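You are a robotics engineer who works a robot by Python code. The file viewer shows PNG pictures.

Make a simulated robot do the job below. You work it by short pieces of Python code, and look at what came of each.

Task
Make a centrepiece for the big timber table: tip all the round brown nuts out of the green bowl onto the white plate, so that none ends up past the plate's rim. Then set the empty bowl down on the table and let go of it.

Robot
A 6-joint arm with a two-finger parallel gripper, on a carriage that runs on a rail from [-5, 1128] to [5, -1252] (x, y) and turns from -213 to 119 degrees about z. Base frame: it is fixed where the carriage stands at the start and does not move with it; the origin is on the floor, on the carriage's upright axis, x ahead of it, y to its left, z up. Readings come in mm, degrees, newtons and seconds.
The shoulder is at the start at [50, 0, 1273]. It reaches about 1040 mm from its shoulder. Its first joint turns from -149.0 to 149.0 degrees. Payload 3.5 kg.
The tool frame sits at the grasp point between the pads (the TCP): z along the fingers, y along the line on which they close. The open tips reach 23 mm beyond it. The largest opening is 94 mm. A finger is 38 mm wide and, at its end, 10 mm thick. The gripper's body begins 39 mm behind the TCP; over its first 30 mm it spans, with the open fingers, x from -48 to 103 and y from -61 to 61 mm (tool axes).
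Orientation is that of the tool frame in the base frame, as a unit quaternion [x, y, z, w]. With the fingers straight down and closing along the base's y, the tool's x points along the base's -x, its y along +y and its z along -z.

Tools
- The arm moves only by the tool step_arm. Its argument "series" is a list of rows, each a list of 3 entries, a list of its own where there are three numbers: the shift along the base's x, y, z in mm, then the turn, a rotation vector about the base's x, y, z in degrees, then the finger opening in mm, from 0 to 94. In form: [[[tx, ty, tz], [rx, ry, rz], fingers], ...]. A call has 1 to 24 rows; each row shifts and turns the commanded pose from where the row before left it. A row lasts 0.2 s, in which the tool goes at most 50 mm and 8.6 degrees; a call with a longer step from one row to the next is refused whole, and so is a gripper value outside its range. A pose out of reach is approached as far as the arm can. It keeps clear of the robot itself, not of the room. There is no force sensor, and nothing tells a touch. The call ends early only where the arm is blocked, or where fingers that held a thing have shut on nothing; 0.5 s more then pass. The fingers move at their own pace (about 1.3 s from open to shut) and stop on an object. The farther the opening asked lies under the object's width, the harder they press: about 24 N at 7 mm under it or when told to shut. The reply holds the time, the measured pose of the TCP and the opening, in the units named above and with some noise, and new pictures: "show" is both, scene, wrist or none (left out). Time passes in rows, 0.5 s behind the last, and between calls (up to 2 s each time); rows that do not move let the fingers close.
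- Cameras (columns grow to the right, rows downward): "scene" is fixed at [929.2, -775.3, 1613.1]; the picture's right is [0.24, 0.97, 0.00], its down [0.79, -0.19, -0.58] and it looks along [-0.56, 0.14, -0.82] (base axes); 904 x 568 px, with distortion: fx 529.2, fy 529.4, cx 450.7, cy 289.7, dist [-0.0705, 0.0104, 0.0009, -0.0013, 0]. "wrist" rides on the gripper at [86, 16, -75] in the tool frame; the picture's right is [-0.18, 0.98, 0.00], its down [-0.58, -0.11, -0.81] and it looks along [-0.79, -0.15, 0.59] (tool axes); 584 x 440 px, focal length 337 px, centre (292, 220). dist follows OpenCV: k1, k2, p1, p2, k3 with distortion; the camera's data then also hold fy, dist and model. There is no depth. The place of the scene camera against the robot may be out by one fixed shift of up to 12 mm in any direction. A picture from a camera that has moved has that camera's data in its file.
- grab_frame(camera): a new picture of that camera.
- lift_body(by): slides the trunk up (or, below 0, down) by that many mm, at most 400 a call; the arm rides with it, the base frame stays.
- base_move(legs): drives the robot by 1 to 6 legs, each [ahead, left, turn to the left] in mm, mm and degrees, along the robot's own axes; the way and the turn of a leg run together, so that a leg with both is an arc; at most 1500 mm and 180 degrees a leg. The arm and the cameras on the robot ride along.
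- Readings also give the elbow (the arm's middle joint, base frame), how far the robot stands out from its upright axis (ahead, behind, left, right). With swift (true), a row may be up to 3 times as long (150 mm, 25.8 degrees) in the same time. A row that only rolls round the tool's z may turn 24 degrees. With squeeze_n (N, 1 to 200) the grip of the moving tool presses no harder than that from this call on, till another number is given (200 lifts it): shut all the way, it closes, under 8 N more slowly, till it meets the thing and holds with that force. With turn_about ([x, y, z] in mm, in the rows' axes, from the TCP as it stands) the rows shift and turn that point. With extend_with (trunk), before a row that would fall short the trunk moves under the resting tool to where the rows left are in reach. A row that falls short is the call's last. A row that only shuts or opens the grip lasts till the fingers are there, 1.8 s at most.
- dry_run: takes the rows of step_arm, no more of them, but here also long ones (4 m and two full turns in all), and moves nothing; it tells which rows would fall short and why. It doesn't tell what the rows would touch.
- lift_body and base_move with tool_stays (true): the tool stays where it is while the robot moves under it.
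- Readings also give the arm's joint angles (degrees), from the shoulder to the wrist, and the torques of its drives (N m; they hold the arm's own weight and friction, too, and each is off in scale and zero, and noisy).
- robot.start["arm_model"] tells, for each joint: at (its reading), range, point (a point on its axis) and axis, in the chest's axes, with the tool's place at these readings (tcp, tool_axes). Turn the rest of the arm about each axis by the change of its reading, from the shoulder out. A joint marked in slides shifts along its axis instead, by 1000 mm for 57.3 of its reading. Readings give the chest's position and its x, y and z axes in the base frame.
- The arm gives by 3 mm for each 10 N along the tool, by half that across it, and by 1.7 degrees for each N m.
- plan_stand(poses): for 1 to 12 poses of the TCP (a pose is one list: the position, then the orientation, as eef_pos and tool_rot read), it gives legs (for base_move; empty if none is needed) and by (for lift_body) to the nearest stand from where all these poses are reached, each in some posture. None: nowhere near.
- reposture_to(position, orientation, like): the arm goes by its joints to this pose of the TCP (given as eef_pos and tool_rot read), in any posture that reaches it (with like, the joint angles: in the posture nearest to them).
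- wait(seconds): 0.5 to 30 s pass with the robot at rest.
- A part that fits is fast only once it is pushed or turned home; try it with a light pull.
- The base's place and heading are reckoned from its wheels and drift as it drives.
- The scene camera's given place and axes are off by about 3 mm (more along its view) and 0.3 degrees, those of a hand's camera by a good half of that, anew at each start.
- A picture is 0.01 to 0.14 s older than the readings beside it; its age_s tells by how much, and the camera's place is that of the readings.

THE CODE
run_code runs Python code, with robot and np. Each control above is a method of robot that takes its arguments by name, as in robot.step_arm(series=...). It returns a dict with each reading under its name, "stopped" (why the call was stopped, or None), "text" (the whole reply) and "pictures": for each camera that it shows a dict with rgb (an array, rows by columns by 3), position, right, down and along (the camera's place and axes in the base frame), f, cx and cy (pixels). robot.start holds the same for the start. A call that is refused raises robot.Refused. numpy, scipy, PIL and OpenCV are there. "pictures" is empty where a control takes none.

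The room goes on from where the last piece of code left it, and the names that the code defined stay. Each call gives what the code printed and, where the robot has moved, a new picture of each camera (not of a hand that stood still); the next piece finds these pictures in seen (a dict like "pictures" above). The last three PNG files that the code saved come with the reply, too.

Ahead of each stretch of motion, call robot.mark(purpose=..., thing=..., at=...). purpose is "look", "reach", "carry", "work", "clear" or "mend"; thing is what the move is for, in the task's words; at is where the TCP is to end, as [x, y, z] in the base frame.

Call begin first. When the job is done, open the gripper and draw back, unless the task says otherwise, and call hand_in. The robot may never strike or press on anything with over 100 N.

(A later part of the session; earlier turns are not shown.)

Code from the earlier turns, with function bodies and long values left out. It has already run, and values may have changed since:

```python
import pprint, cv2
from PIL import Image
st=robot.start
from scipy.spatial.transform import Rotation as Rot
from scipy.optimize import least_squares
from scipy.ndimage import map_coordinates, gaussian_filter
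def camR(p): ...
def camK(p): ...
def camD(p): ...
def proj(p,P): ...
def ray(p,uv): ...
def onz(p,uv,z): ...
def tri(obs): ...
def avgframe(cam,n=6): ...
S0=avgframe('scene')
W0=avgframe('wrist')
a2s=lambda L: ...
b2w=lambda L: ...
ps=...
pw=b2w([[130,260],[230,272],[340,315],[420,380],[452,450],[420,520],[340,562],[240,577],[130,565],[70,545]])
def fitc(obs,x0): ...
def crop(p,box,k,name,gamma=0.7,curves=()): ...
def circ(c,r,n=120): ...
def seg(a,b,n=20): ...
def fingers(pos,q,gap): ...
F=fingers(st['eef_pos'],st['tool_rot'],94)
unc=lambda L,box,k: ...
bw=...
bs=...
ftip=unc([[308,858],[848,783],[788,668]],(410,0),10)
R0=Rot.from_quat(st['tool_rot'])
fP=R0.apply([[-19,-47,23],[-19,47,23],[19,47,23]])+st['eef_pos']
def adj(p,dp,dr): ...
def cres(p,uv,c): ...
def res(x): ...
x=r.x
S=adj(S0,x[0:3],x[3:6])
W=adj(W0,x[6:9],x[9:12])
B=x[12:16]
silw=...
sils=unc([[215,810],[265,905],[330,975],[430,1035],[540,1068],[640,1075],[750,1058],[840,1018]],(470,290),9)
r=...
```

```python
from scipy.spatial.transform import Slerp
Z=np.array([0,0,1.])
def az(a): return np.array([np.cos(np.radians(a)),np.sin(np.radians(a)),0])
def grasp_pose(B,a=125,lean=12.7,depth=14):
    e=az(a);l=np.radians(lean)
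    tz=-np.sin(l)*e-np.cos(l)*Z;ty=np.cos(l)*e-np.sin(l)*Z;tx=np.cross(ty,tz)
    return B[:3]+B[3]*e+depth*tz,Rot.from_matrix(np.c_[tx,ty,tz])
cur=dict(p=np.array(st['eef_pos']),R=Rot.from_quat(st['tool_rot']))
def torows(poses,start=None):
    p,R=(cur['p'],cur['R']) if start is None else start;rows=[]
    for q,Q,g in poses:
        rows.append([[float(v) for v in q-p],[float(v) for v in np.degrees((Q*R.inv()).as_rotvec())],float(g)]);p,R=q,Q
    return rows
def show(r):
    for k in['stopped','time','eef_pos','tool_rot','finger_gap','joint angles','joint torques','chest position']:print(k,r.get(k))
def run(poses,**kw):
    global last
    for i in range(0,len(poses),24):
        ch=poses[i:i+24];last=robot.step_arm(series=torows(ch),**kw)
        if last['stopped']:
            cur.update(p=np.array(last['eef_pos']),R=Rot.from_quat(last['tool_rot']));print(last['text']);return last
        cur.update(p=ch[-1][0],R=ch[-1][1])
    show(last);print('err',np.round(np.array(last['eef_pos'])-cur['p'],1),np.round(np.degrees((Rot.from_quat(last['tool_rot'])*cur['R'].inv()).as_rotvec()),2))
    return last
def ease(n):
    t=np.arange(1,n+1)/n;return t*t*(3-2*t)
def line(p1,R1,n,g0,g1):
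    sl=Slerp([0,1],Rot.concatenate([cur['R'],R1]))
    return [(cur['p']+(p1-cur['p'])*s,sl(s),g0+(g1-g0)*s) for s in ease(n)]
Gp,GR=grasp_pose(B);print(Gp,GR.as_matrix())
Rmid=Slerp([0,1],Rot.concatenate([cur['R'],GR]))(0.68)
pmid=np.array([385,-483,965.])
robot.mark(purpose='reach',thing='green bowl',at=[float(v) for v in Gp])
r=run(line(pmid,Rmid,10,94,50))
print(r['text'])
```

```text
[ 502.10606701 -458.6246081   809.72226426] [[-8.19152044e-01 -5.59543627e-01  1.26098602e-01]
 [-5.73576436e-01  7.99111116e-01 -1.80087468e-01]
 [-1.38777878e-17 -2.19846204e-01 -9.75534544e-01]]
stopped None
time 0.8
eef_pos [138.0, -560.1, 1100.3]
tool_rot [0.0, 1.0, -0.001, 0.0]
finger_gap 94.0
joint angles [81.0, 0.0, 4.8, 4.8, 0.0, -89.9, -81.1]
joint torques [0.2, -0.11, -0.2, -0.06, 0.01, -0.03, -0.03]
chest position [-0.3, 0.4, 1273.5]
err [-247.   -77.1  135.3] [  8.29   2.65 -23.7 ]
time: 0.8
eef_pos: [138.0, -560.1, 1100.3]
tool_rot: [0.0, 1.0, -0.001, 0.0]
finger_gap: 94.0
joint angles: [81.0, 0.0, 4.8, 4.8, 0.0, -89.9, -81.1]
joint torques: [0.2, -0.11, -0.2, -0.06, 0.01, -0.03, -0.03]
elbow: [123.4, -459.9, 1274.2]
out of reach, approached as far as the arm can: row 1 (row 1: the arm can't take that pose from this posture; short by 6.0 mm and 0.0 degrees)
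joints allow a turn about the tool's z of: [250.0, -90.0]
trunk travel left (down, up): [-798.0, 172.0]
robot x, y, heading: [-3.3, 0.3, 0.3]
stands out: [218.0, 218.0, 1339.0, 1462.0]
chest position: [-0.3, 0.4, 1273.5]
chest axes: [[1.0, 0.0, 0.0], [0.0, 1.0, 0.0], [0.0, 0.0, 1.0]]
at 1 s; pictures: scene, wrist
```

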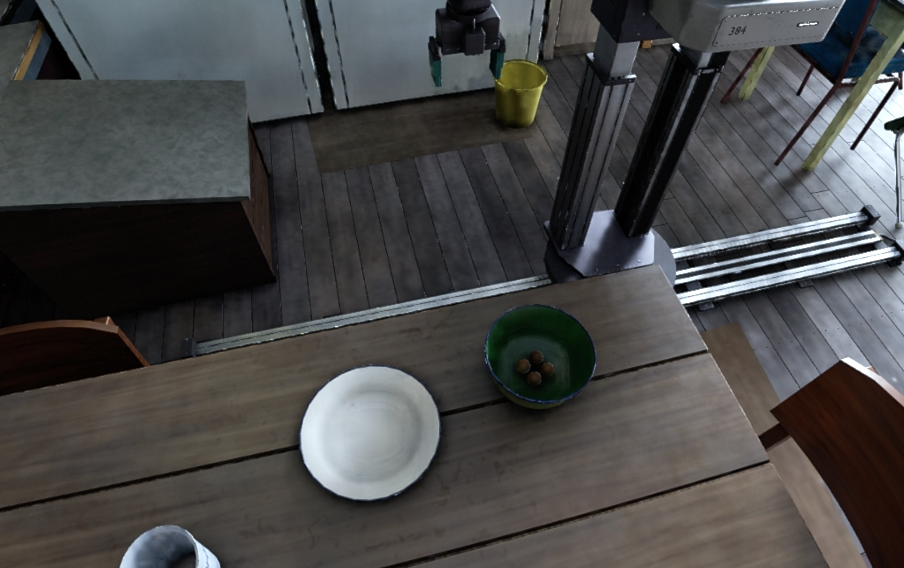

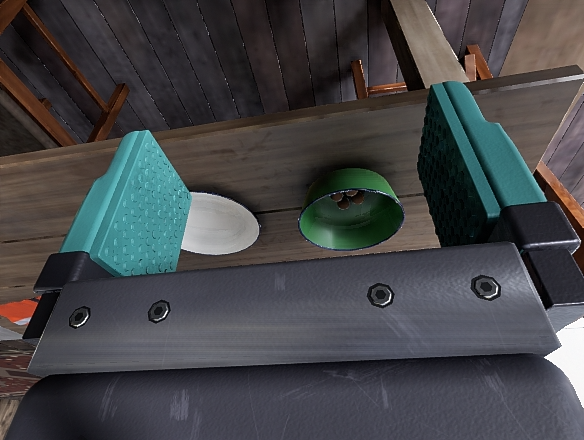

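```python
def sync(r): cur.update(p=np.array(r['eef_pos']),R=Rot.from_quat(r['tool_rot']))
def run(poses,**kw):
    global last
    for i in range(0,len(poses),24):
        ch=poses[i:i+24];rows=torows(ch)
        if i==0:
            d=robot.dry_run(series=rows)
            if 'every row' not in d['text']: print('DRY',d['text']);return None
        last=robot.step_arm(series=rows,**kw)
        if last['stopped'] or 'out of reach' in last['text']:
            sync(last);print(last['text']);return last
        cur.update(p=ch[-1][0],R=ch[-1][1])
    show(last);print('err',np.round(np.array(last['eef_pos'])-cur['p'],1),np.round(np.degrees((Rot.from_quat(last['tool_rot'])*cur['R'].inv()).as_rotvec()),2))
    return last
robot.mark(purpose='reach',thing='green bowl',at=[float(v) for v in Gp])
r=robot.lift_body(by=-215);show(r);sync(r);r1=r
W1=avgframe('wrist',3);S1=avgframe('scene',3)
print({k:W1[k] for k in ['position','right','down','along']})
crop(W1,(0,0,584,440),3,'a.png')
```

```text
stopped None
time 3.6
eef_pos [137.9, -559.3, 885.6]
tool_rot [0.0, 1.0, -0.001, 0.001]
finger_gap 94.0
joint angles [81.0, 0.0, 4.8, 4.8, 0.0, -89.9, -81.1]
joint torques [0.04, -0.09, -0.11, 0.22, -0.01, -0.03, -0.02]
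chest position [-0.3, -0.6, 1057.7]
{'position': array([  52.3, -543.1,  959.2]), 'right': array([ 0.1824,  0.9832, -0.0033]), 'down': array([ 0.5799, -0.1048,  0.8079]), 'along': array([ 0.7939, -0.1493, -0.5893])}
at 4 s; pictures: scene, wrist, a.png
```

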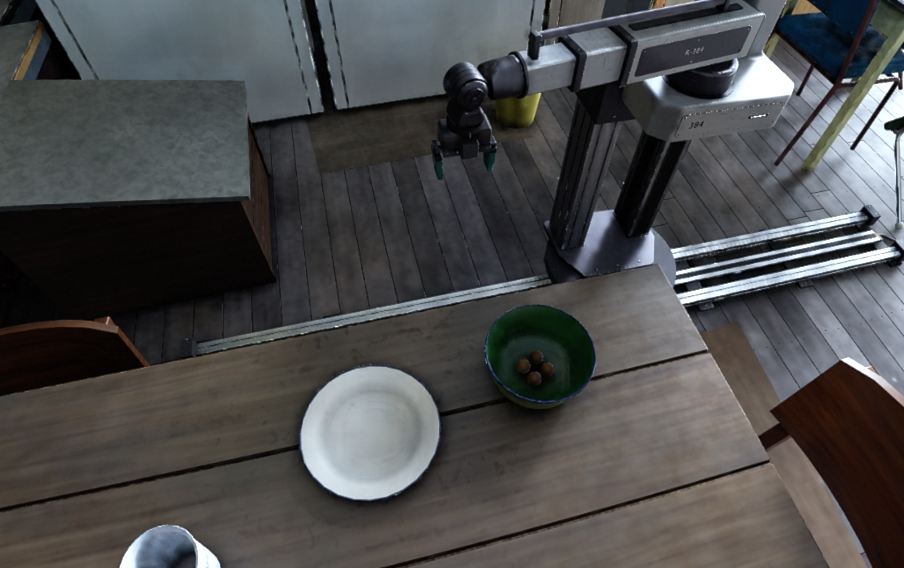

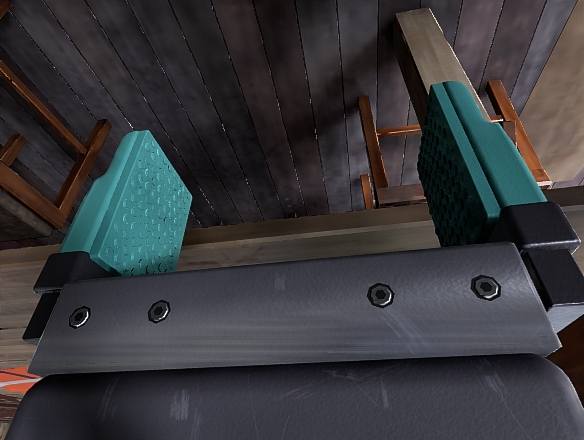

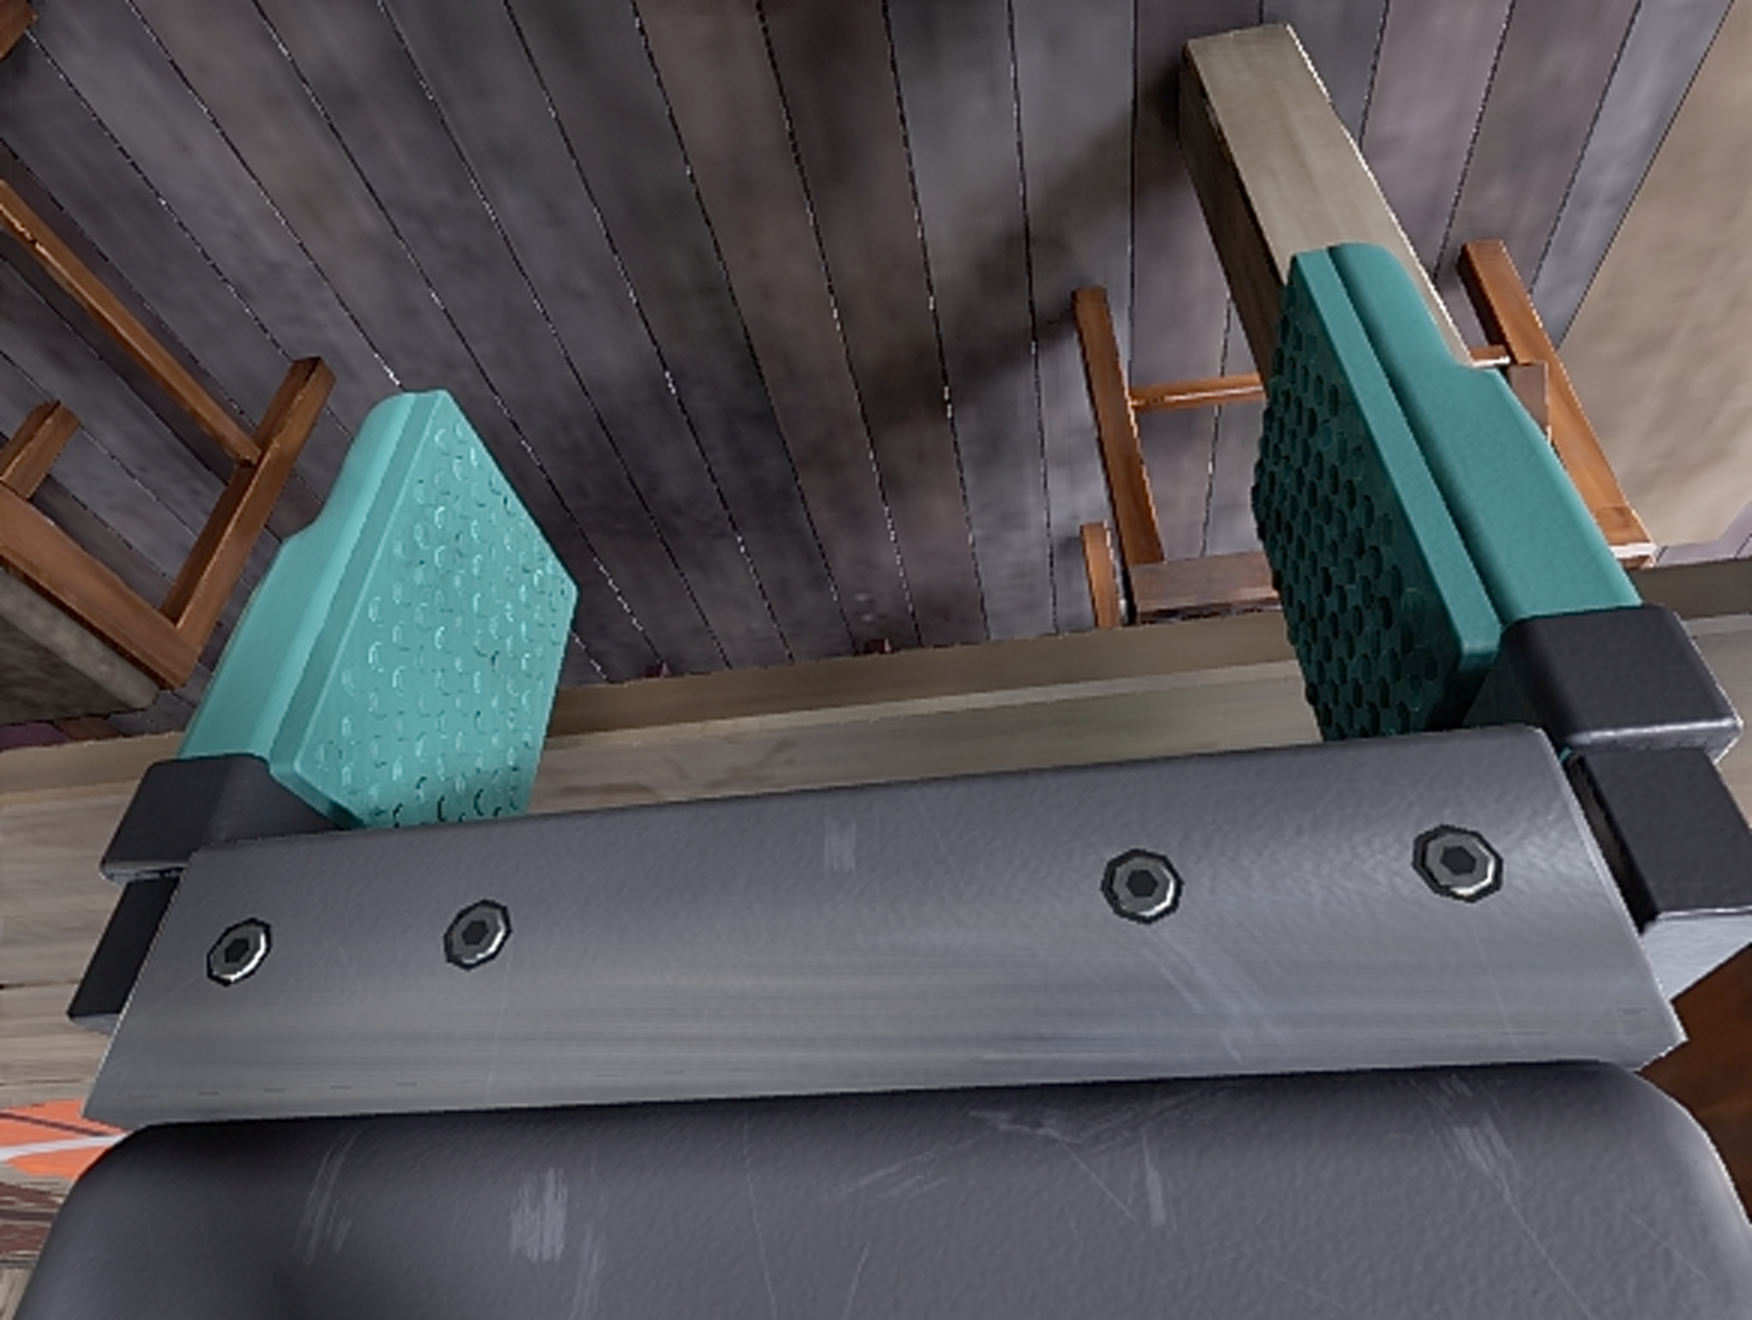

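```python
LW=172.
def wrist(p,R): return p-LW*R.apply(Z)
def wline(Wxy,R1,n,g0,g1):
    W_=wrist(cur['p'],cur['R']);W2=np.r_[Wxy[:2],W_[2]]
    sl=Slerp([0,1],Rot.concatenate([cur['R'],R1]))
    return [(W_+(W2-W_)*s+LW*sl(s).apply(Z),sl(s),g0+(g1-g0)*s) for s in ease(n)]
Gp,GR=grasp_pose(B,a=130)
robot.mark(purpose='reach',thing='green bowl',at=[float(v) for v in Gp])
r2=run(wline(wrist(Gp,GR),GR,13,94,44))
if r2:
    W2=avgframe('wrist',4);S2=avgframe('scene',4)
    crop(W2,(0,0,584,300),3,'a.png',curves=[(circ(B[:3],B[3]),(255,0,0))])
    crop(adj(S2,x[0:3],x[3:6]),(470,230,650,420),6,'b.png',curves=[(fingers(r2['eef_pos'],r2['tool_rot'],r2['finger_gap']),(255,0,0))])
```

```text
stopped None
time 6.7
eef_pos [496.8, -464.2, 889.6]
tool_rot [-0.34, 0.934, -0.105, 0.037]
finger_gap 43.9
joint angles [45.8, 0.0, 5.9, 5.9, -1.1, -77.3, -85.7]
joint torques [-0.21, -0.1, 0.17, -0.18, 0.03, 0.32, 0.0]
chest position [-0.3, -0.6, 1057.7]
err [ 0.9 -0.8 -0.2] [-0.15  0.05 -0.01]
at 7 s; pictures: scene, wrist, a.png, b.png
```

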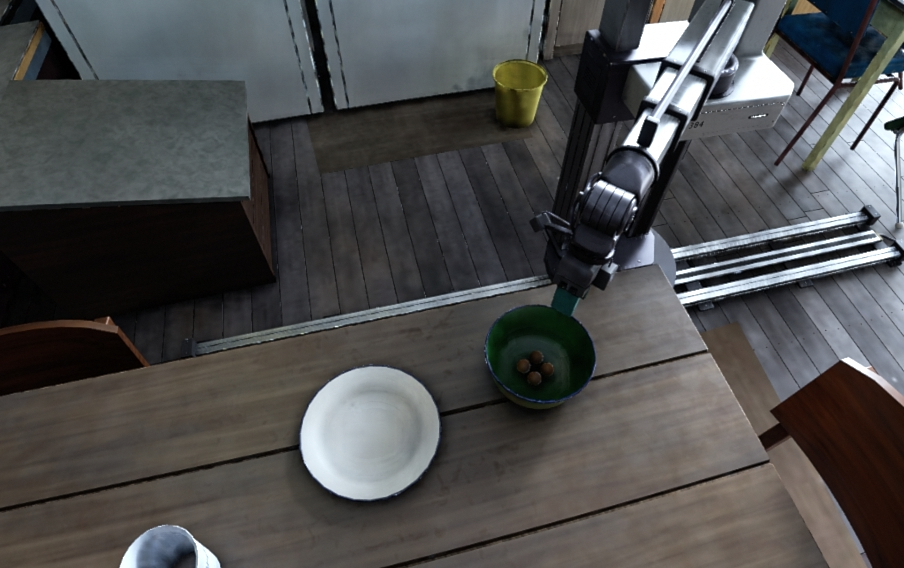

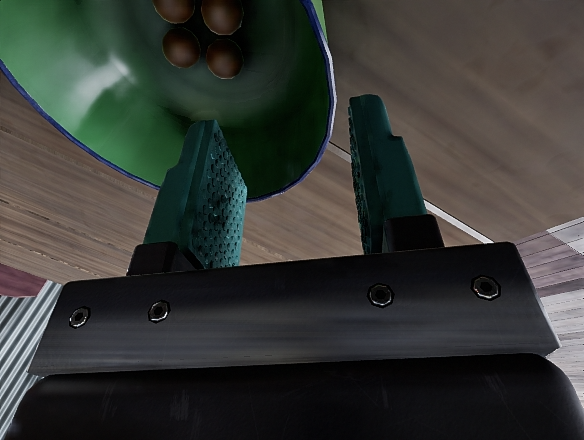

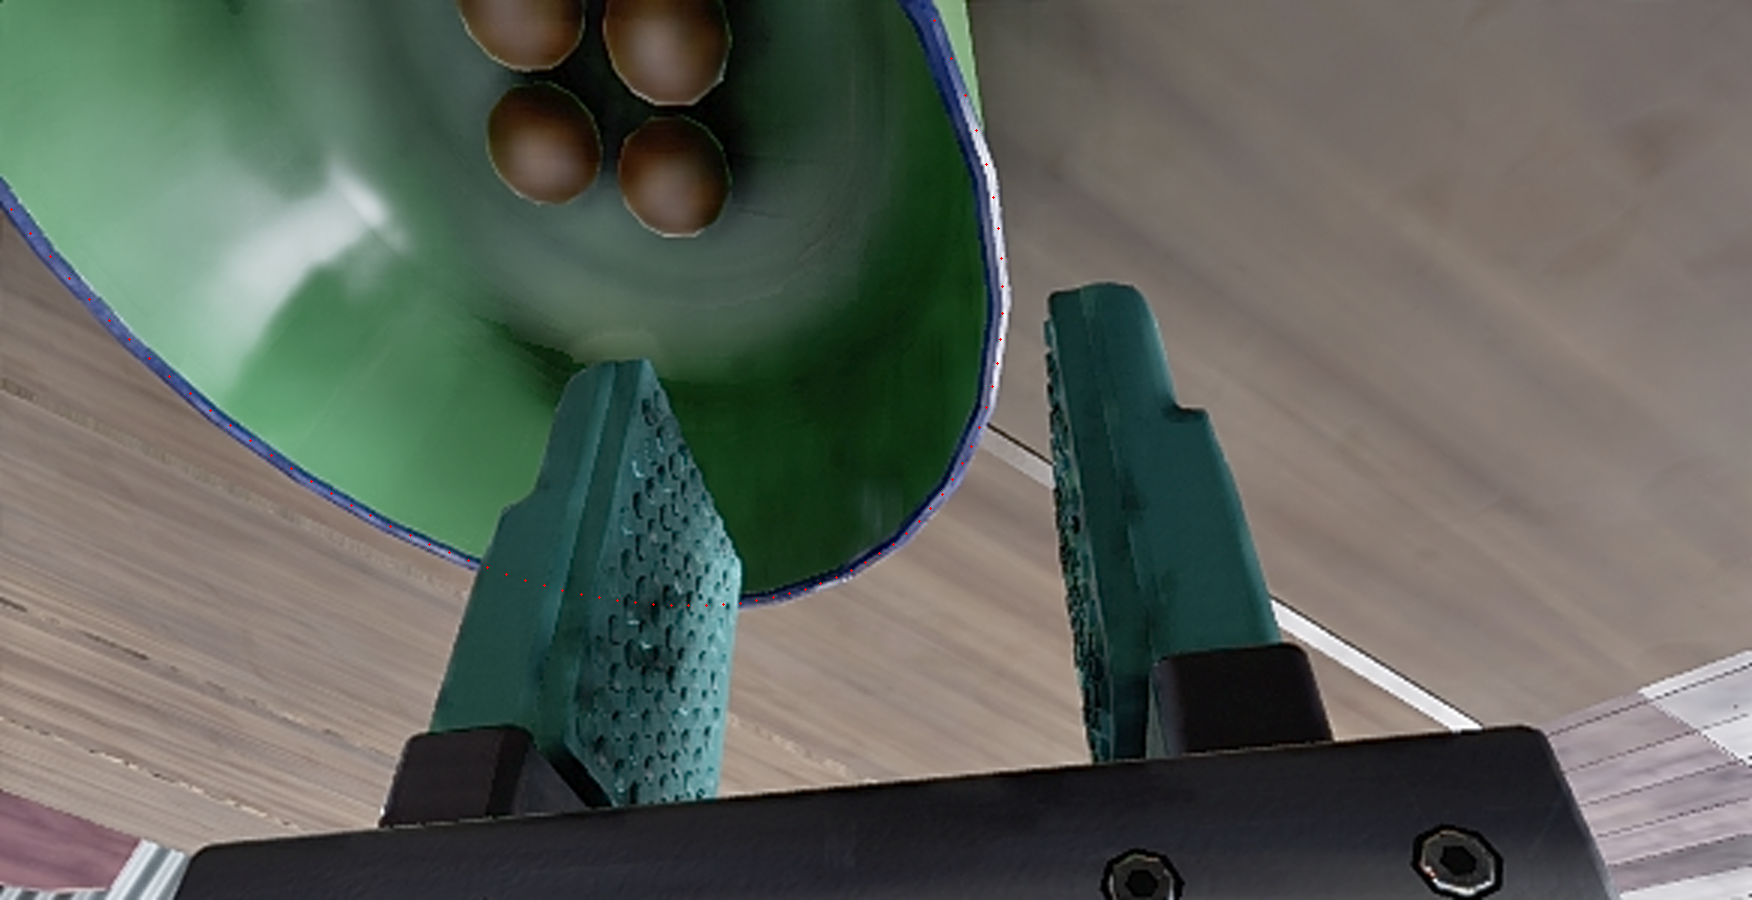

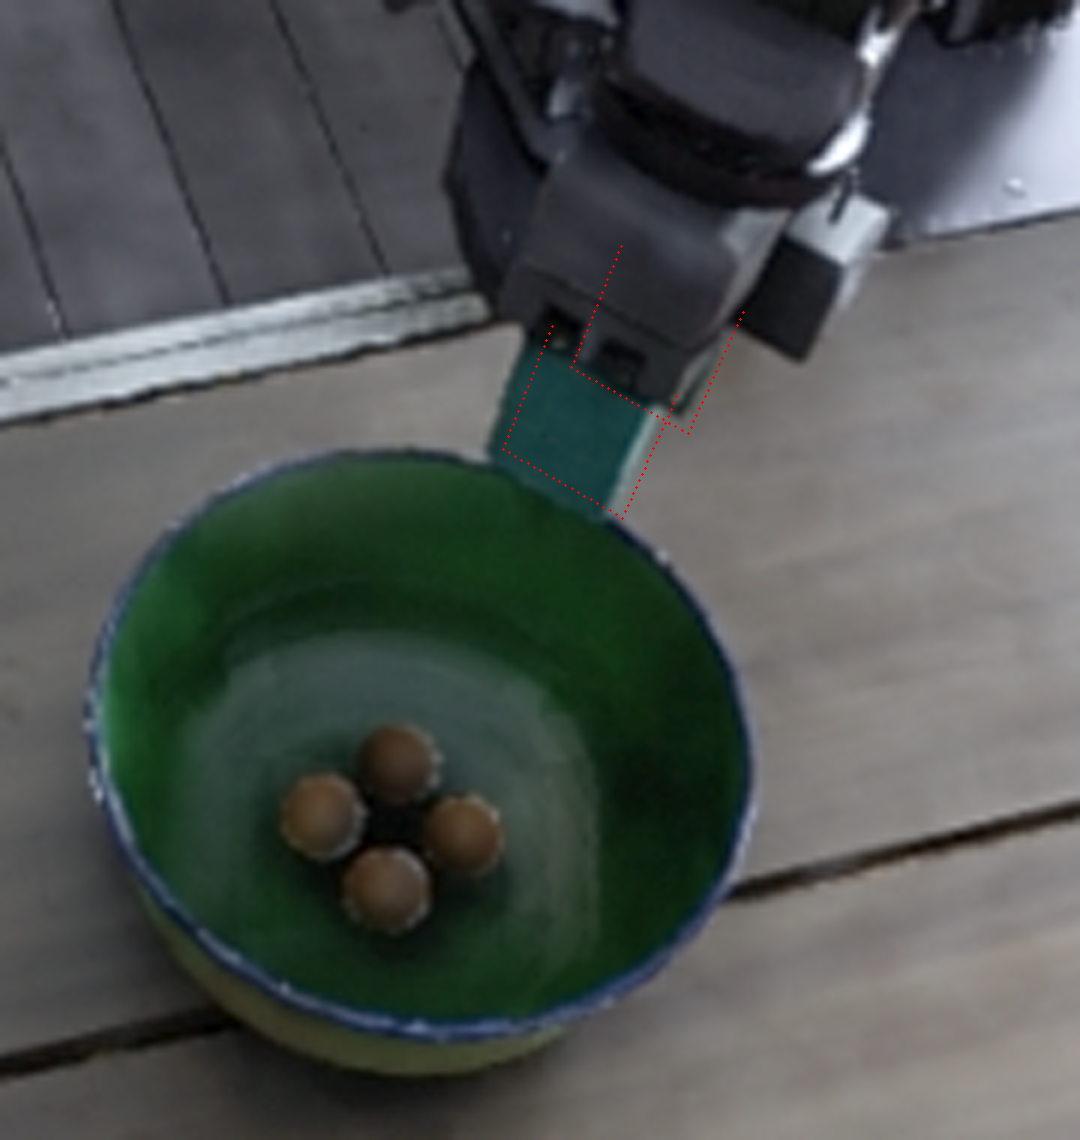

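```python
bw2=unc([[5,197],[60,268],[130,340],[220,418],[300,474],[380,521],[465,560],[760,599],[840,577],[905,534],[955,475],[985,400],[999,300],[993,200],[972,122],[940,50],[918,5]],(0,0),3)
nS=unc([[485,684],[582,792],[696,710],[600,604]],(470,290),9)
nW0=unc([[522,420],[592,500],[733,447],[665,362]],(285,155),10)
nW2={1:unc([544,145],(0,0),3),2:unc([674,177],(0,0),3),3:unc([667,40],(0,0),3)}
def adjw(p,dp,dr):
    M=camR(p).T;return adj(p,M@dp,M@dr)
fw0=unc([[445,391],[578,590],[1292,254],[1253,500]],(0,0),3)
fW0=R0.apply([[19,-47.5,22.5],[-19,-47.5,22.5],[19,47.5,22.5],[-19,47.5,22.5]])+st['eef_pos']
def res2(x):
    S=adj(S0,x[0:3],x[3:6]);W=adjw(W0,x[6:9],x[9:12]);Wb=adj(adjw(W2,x[6:9],x[9:12]),x[32:35],x[35:38]);b=x[12:16];pl=x[16:20];N=x[20:32].reshape(4,3)
    return np.concatenate([cres(S,bs,b)/.4,cres(W,bw,b)/.4,cres(Wb,bw2,b)/.7,cres(S,ps,pl)/.5,cres(W,pw,pl)/.5,(proj(S,fP)-ftip).ravel()/1.,
      (proj(S,N)-nS).ravel()/.4,(proj(W,N)-nW0).ravel()/.6,np.concatenate([proj(Wb,N[i])[0]-u for i,u in nW2.items()])/.8,
      x[0:3]/7,x[3:6]/.25,x[6:9]/1.,x[9:12]/.2,x[32:35]/.4,x[35:38]/.1])
r=least_squares(res2,np.r_[x,546,-551,763,573,-539,763,561,-512,763,534,-523,763,np.zeros(6)]);x2=r.x
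np.set_printoptions(suppress=True,linewidth=150)
print(np.round(x2,2),r.cost);print(np.round(np.sqrt(np.diag(np.linalg.inv(r.jac.T@r.jac))),2))
fS=lambda p:adj(p,x2[0:3],x2[3:6]);fW=lambda p:adjw(p,x2[6:9],x2[9:12])
B=x2[12:16];PL=x2[16:20]
crop(W0,(150,60,584,230),4,'a.png',gamma=.6);crop(S0,(430,250,780,430),5,'b.png');crop(W1,(170,190,450,290),6,'c.png')
```

```text
[   2.17   -8.3    -3.85    0.28   -0.33   -0.05    0.09   -0.06    0.08   -0.08   -0.     -0.17  554.57 -531.49  823.09   92.35  598.72 -833.67
  763.89  116.33  547.33 -550.95  762.46  573.78 -539.56  761.69  562.33 -512.07  761.86  535.62 -523.01  762.04   -0.05    0.     -0.03    0.01
    0.     -0.  ] 28.17539125655956
[3.28 3.1  2.73 0.17 0.18 0.16 0.86 0.9  0.8  0.08 0.09 0.14 1.26 0.98 1.17 0.29 1.64 1.51 1.67 0.46 1.47 1.19 1.72 1.4  1.07 1.5  1.37 1.05 1.51
 1.3  1.01 1.51 0.39 0.39 0.38 0.09 0.09 0.1 ]
at 7 s; pictures: a.png, b.png, c.png
```

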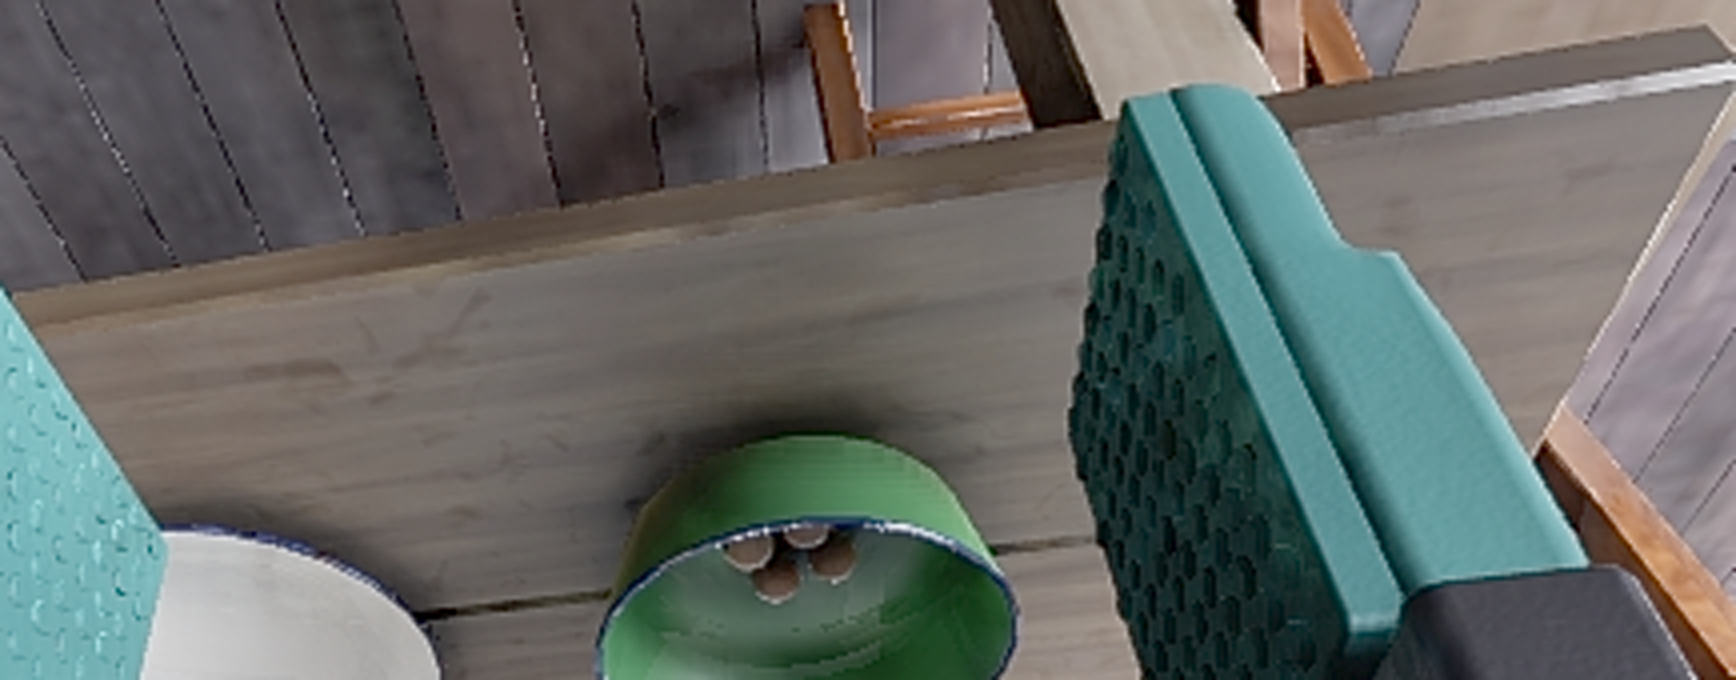

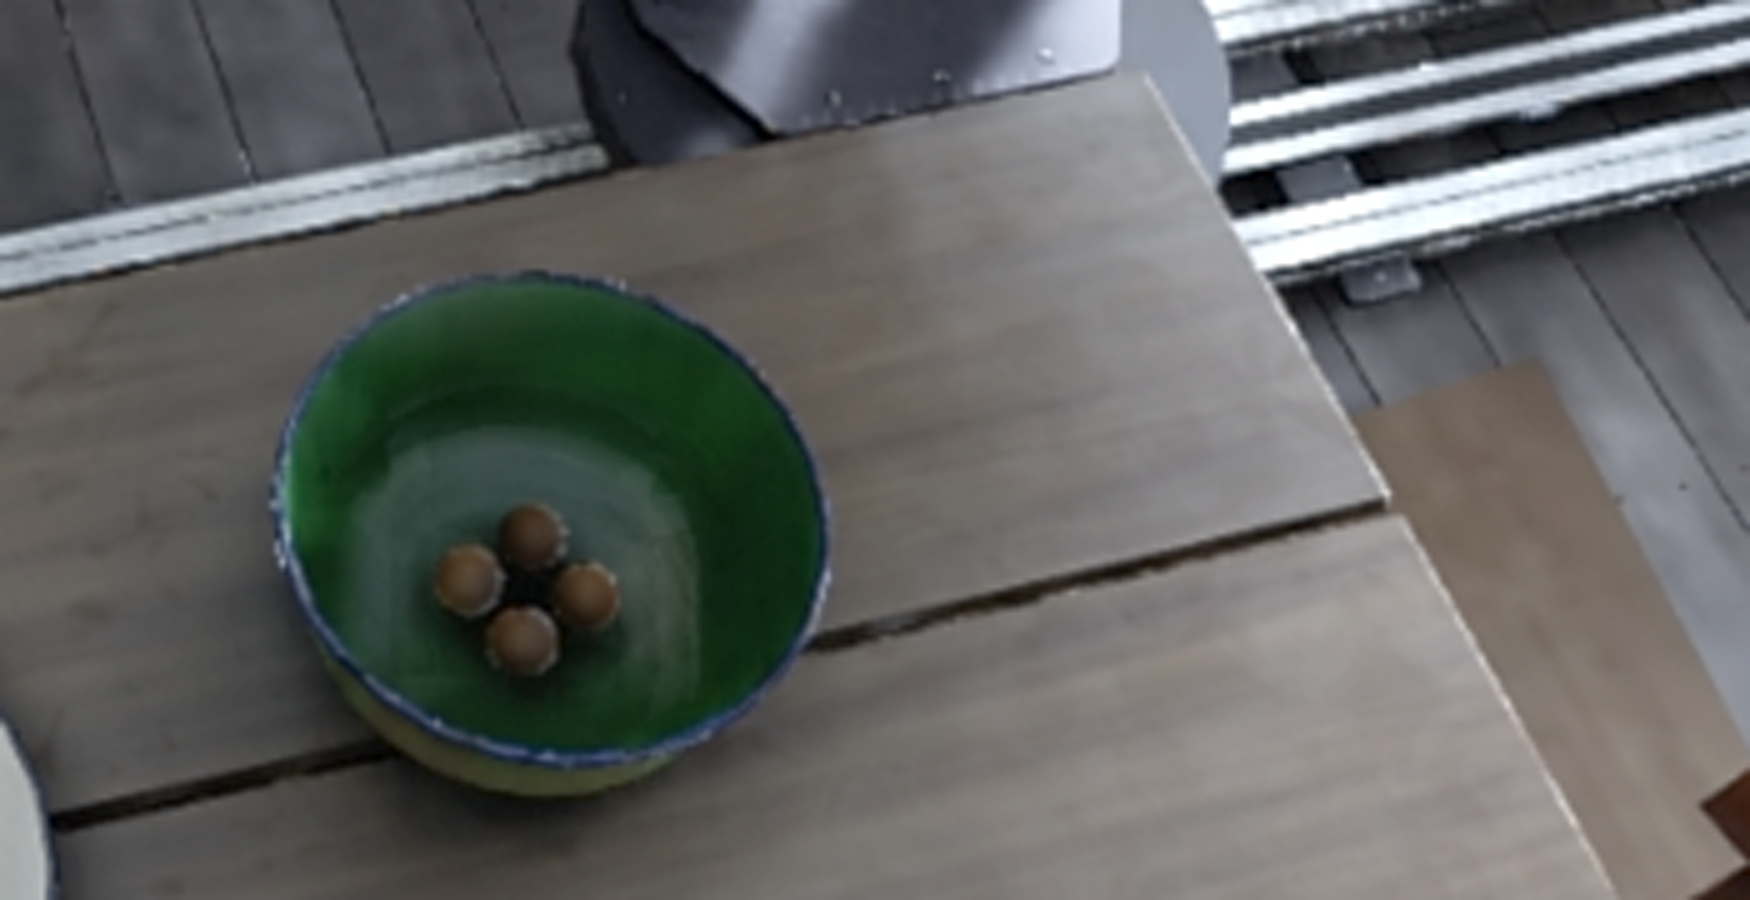

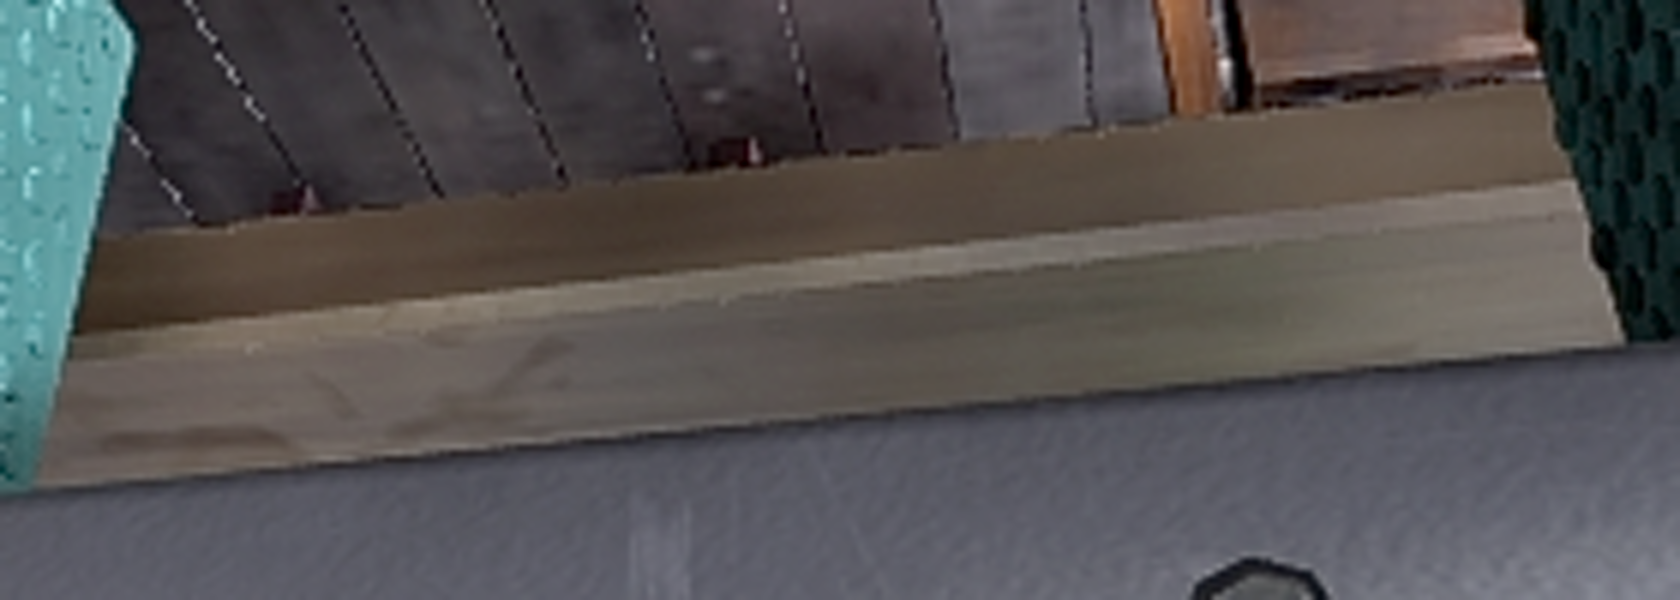

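```python
def ortho(p,z,xr,yr,step=1.5):
    X,Y=np.meshgrid(np.arange(*xr,step),np.arange(*yr,step),indexing='ij')
    q=proj(p,np.c_[X.ravel(),Y.ravel(),np.full(X.size,z)])
    return map_coordinates(p['rgb'].astype(float).mean(2),[q[:,1],q[:,0]],order=1).reshape(X.shape)
def hp(a): a=np.log(a+3);a=gaussian_filter(a,1)-gaussian_filter(a,6);return (a-a.mean())/a.std()
for z in range(736,754,2):
    print(z,[round((hp(ortho(fS(S0),z,xr,yr))*hp(ortho(fW(W0),z,xr,yr))).mean(),2) for xr,yr in [((395,465),(-780,-430)),((480,690),(-700,-650))]])
e0=unc([[400,283],[800,218],[1080,178]],(150,60),4);e1=unc([[400,335],[900,283],[1500,222]],(170,190),6)
for z in (738,742,746,750): print(z,onz(fW(W0),e0,z)[:,0].round(1),onz(fW(W1),e1,z)[:,0].round(1))
# nut radii
N=x2[20:32].reshape(4,3)
for i,pts in {1:[[487,135],[601,155],[543,204],[535,84]],2:[[618,175],[731,180],[676,237],[670,116]],3:[[604,30],[731,40],[670,104]]}.items():
    p=fW(W2);d=ray(p,unc(pts,(0,0),3));print(i,np.linalg.norm(np.cross(N[i]-p['position'],d),axis=1).round(1))
a=ortho(fS(S0),756,(470,730),(-965,-705),.3);Image.fromarray(np.clip((a-110)*2.3,0,255).astype(np.uint8)).save('a.png')
a=ortho(fW(W0),756,(470,730),(-965,-705),.3);Image.fromarray(np.clip((a-130)*3.3,0,255).astype(np.uint8)).save('b.png')
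```

```text
736 [np.float64(-0.1), np.float64(-0.2)]
738 [np.float64(-0.07), np.float64(-0.46)]
740 [np.float64(0.07), np.float64(-0.36)]
742 [np.float64(0.27), np.float64(0.35)]
744 [np.float64(0.39), np.float64(0.9)]
746 [np.float64(0.32), np.float64(0.53)]
748 [np.float64(0.15), np.float64(-0.23)]
750 [np.float64(0.02), np.float64(-0.48)]
752 [np.float64(-0.02), np.float64(-0.26)]
738 [386.1 383.4 384.2] [392.2 390.4 388.9]
742 [383.  380.4 381.1] [386.  384.3 382.9]
746 [379.9 377.3 378.1] [379.9 378.2 376.8]
750 [376.9 374.3 375. ] [373.7 372.1 370.7]
1 [11.7 12.1 11.8 11.7]
2 [12.  12.2 12.  11.9]
3 [11.9 12.4 10.9]
at 7 s; pictures: a.png, b.png
```

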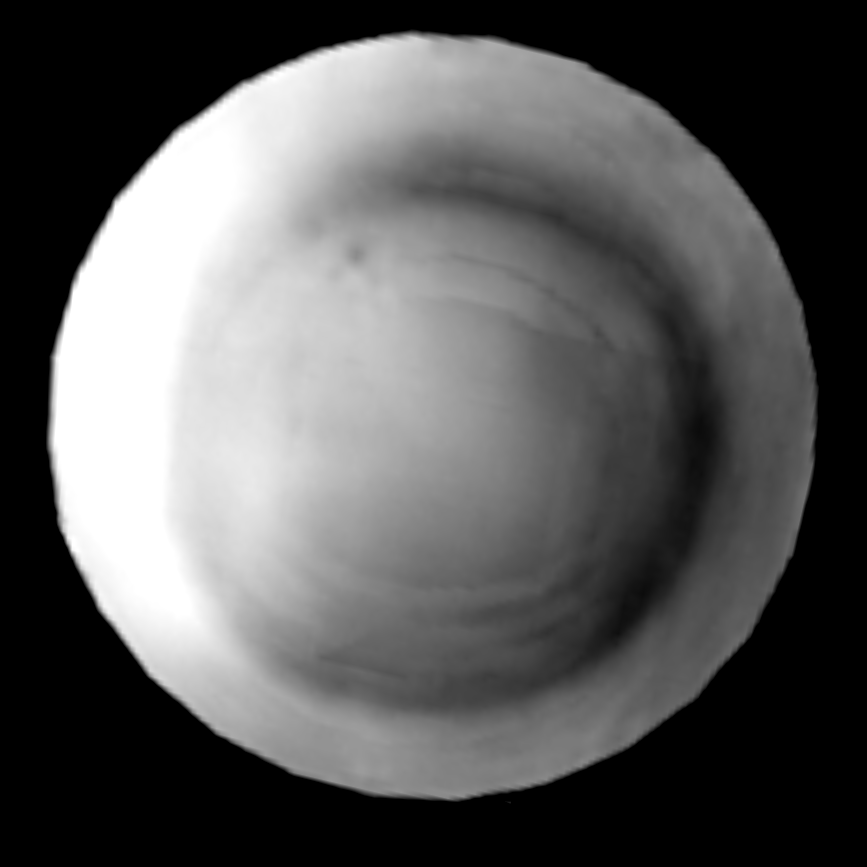

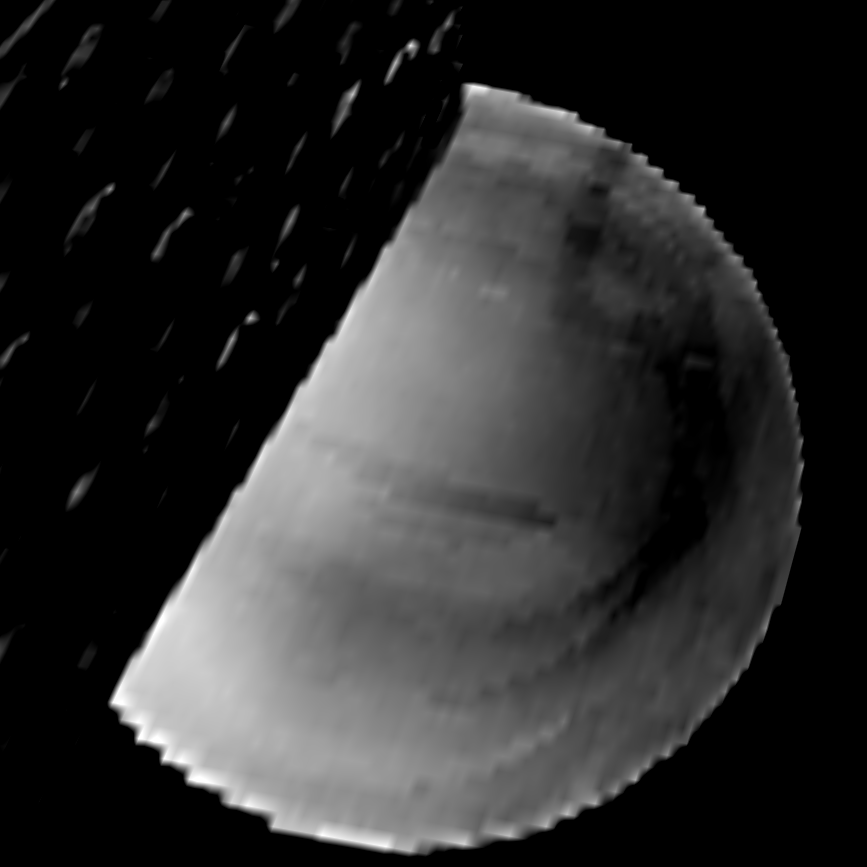

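```python
ZT=744.3
robot.mark(purpose='reach',thing='green bowl',at=[496.8,-464.2,807.6])
r3=robot.lift_body(by=-82);show(r3);sync(r3)
W3=avgframe('wrist',3)
crop(fW(W3),(0,0,584,300),3,'a.png',curves=[(circ(B[:3],B[3],240),(255,0,0))]+[(circ(B[:3]-dz*Z,B[3]+1-dz*.226,240),(255,255,0)) for dz in(20,40,55)])
```

```text
stopped None
time 8.1
eef_pos [497.3, -464.0, 807.9]
tool_rot [-0.34, 0.934, -0.105, 0.038]
finger_gap 43.9
joint angles [45.8, 0.0, 5.9, 5.9, -1.1, -77.3, -85.7]
joint torques [0.02, -0.11, 0.25, 0.23, -0.04, 0.16, -0.05]
chest position [-0.4, -0.0, 977.0]
at 8 s; pictures: scene, wrist, a.png
```

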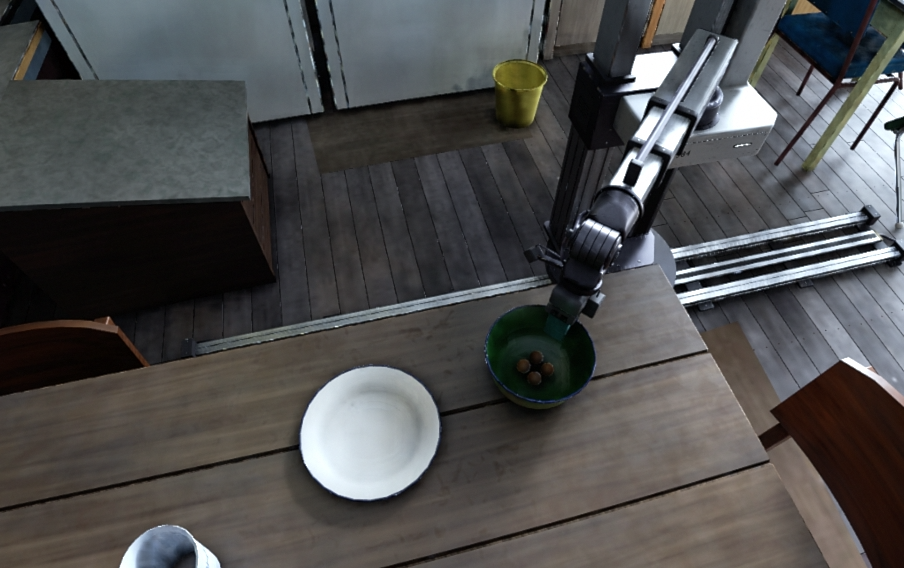

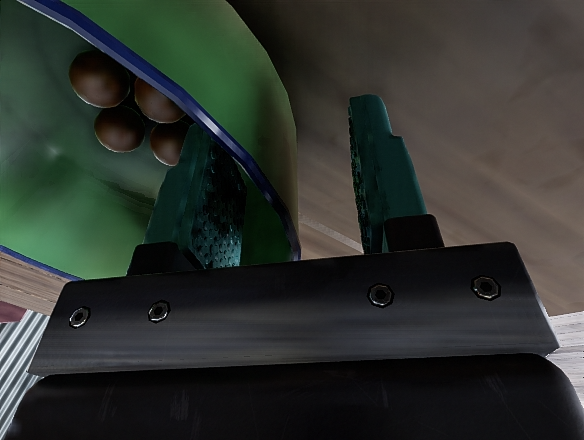

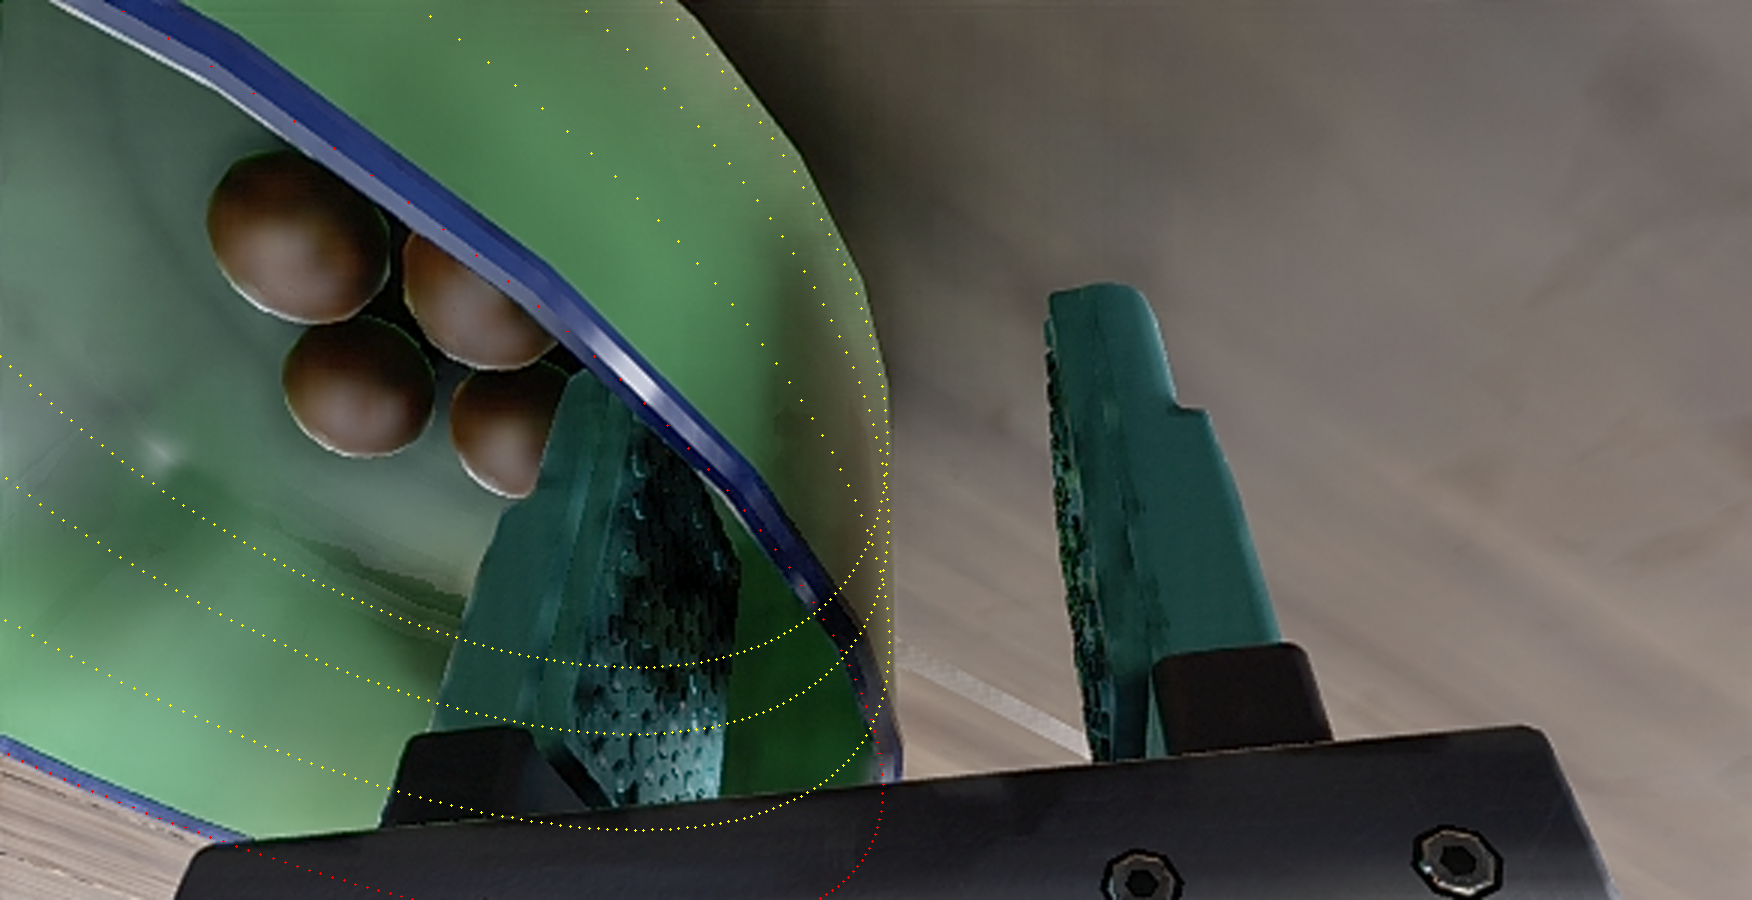

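```python
robot.mark(purpose='reach',thing='green bowl',at=[float(v) for v in cur['p']])
r4=robot.step_arm(series=[[[0,0,0],[0,0,0],0]]);show(r4)
W4=avgframe('wrist',3);S4=avgframe('scene',3)
crop(fW(W4),(0,0,584,300),3,'a.png',curves=[(circ(B[:3],B[3],240),(255,0,0))])
crop(fS(S4),(470,280,620,420),7,'b.png',curves=[(circ(B[:3],B[3],90),(255,0,0))])
```

```text
stopped None
time 9.2
eef_pos [497.5, -463.9, 808.3]
tool_rot [-0.342, 0.933, -0.106, 0.038]
finger_gap 8.4
joint angles [45.7, 0.0, 5.9, 5.9, -1.2, -77.0, -85.8]
joint torques [0.57, -0.09, -0.44, -0.18, -0.02, 0.02, 0.04]
chest position [-0.3, -0.0, 977.2]
at 9 s; pictures: scene, wrist, a.png, b.png
```

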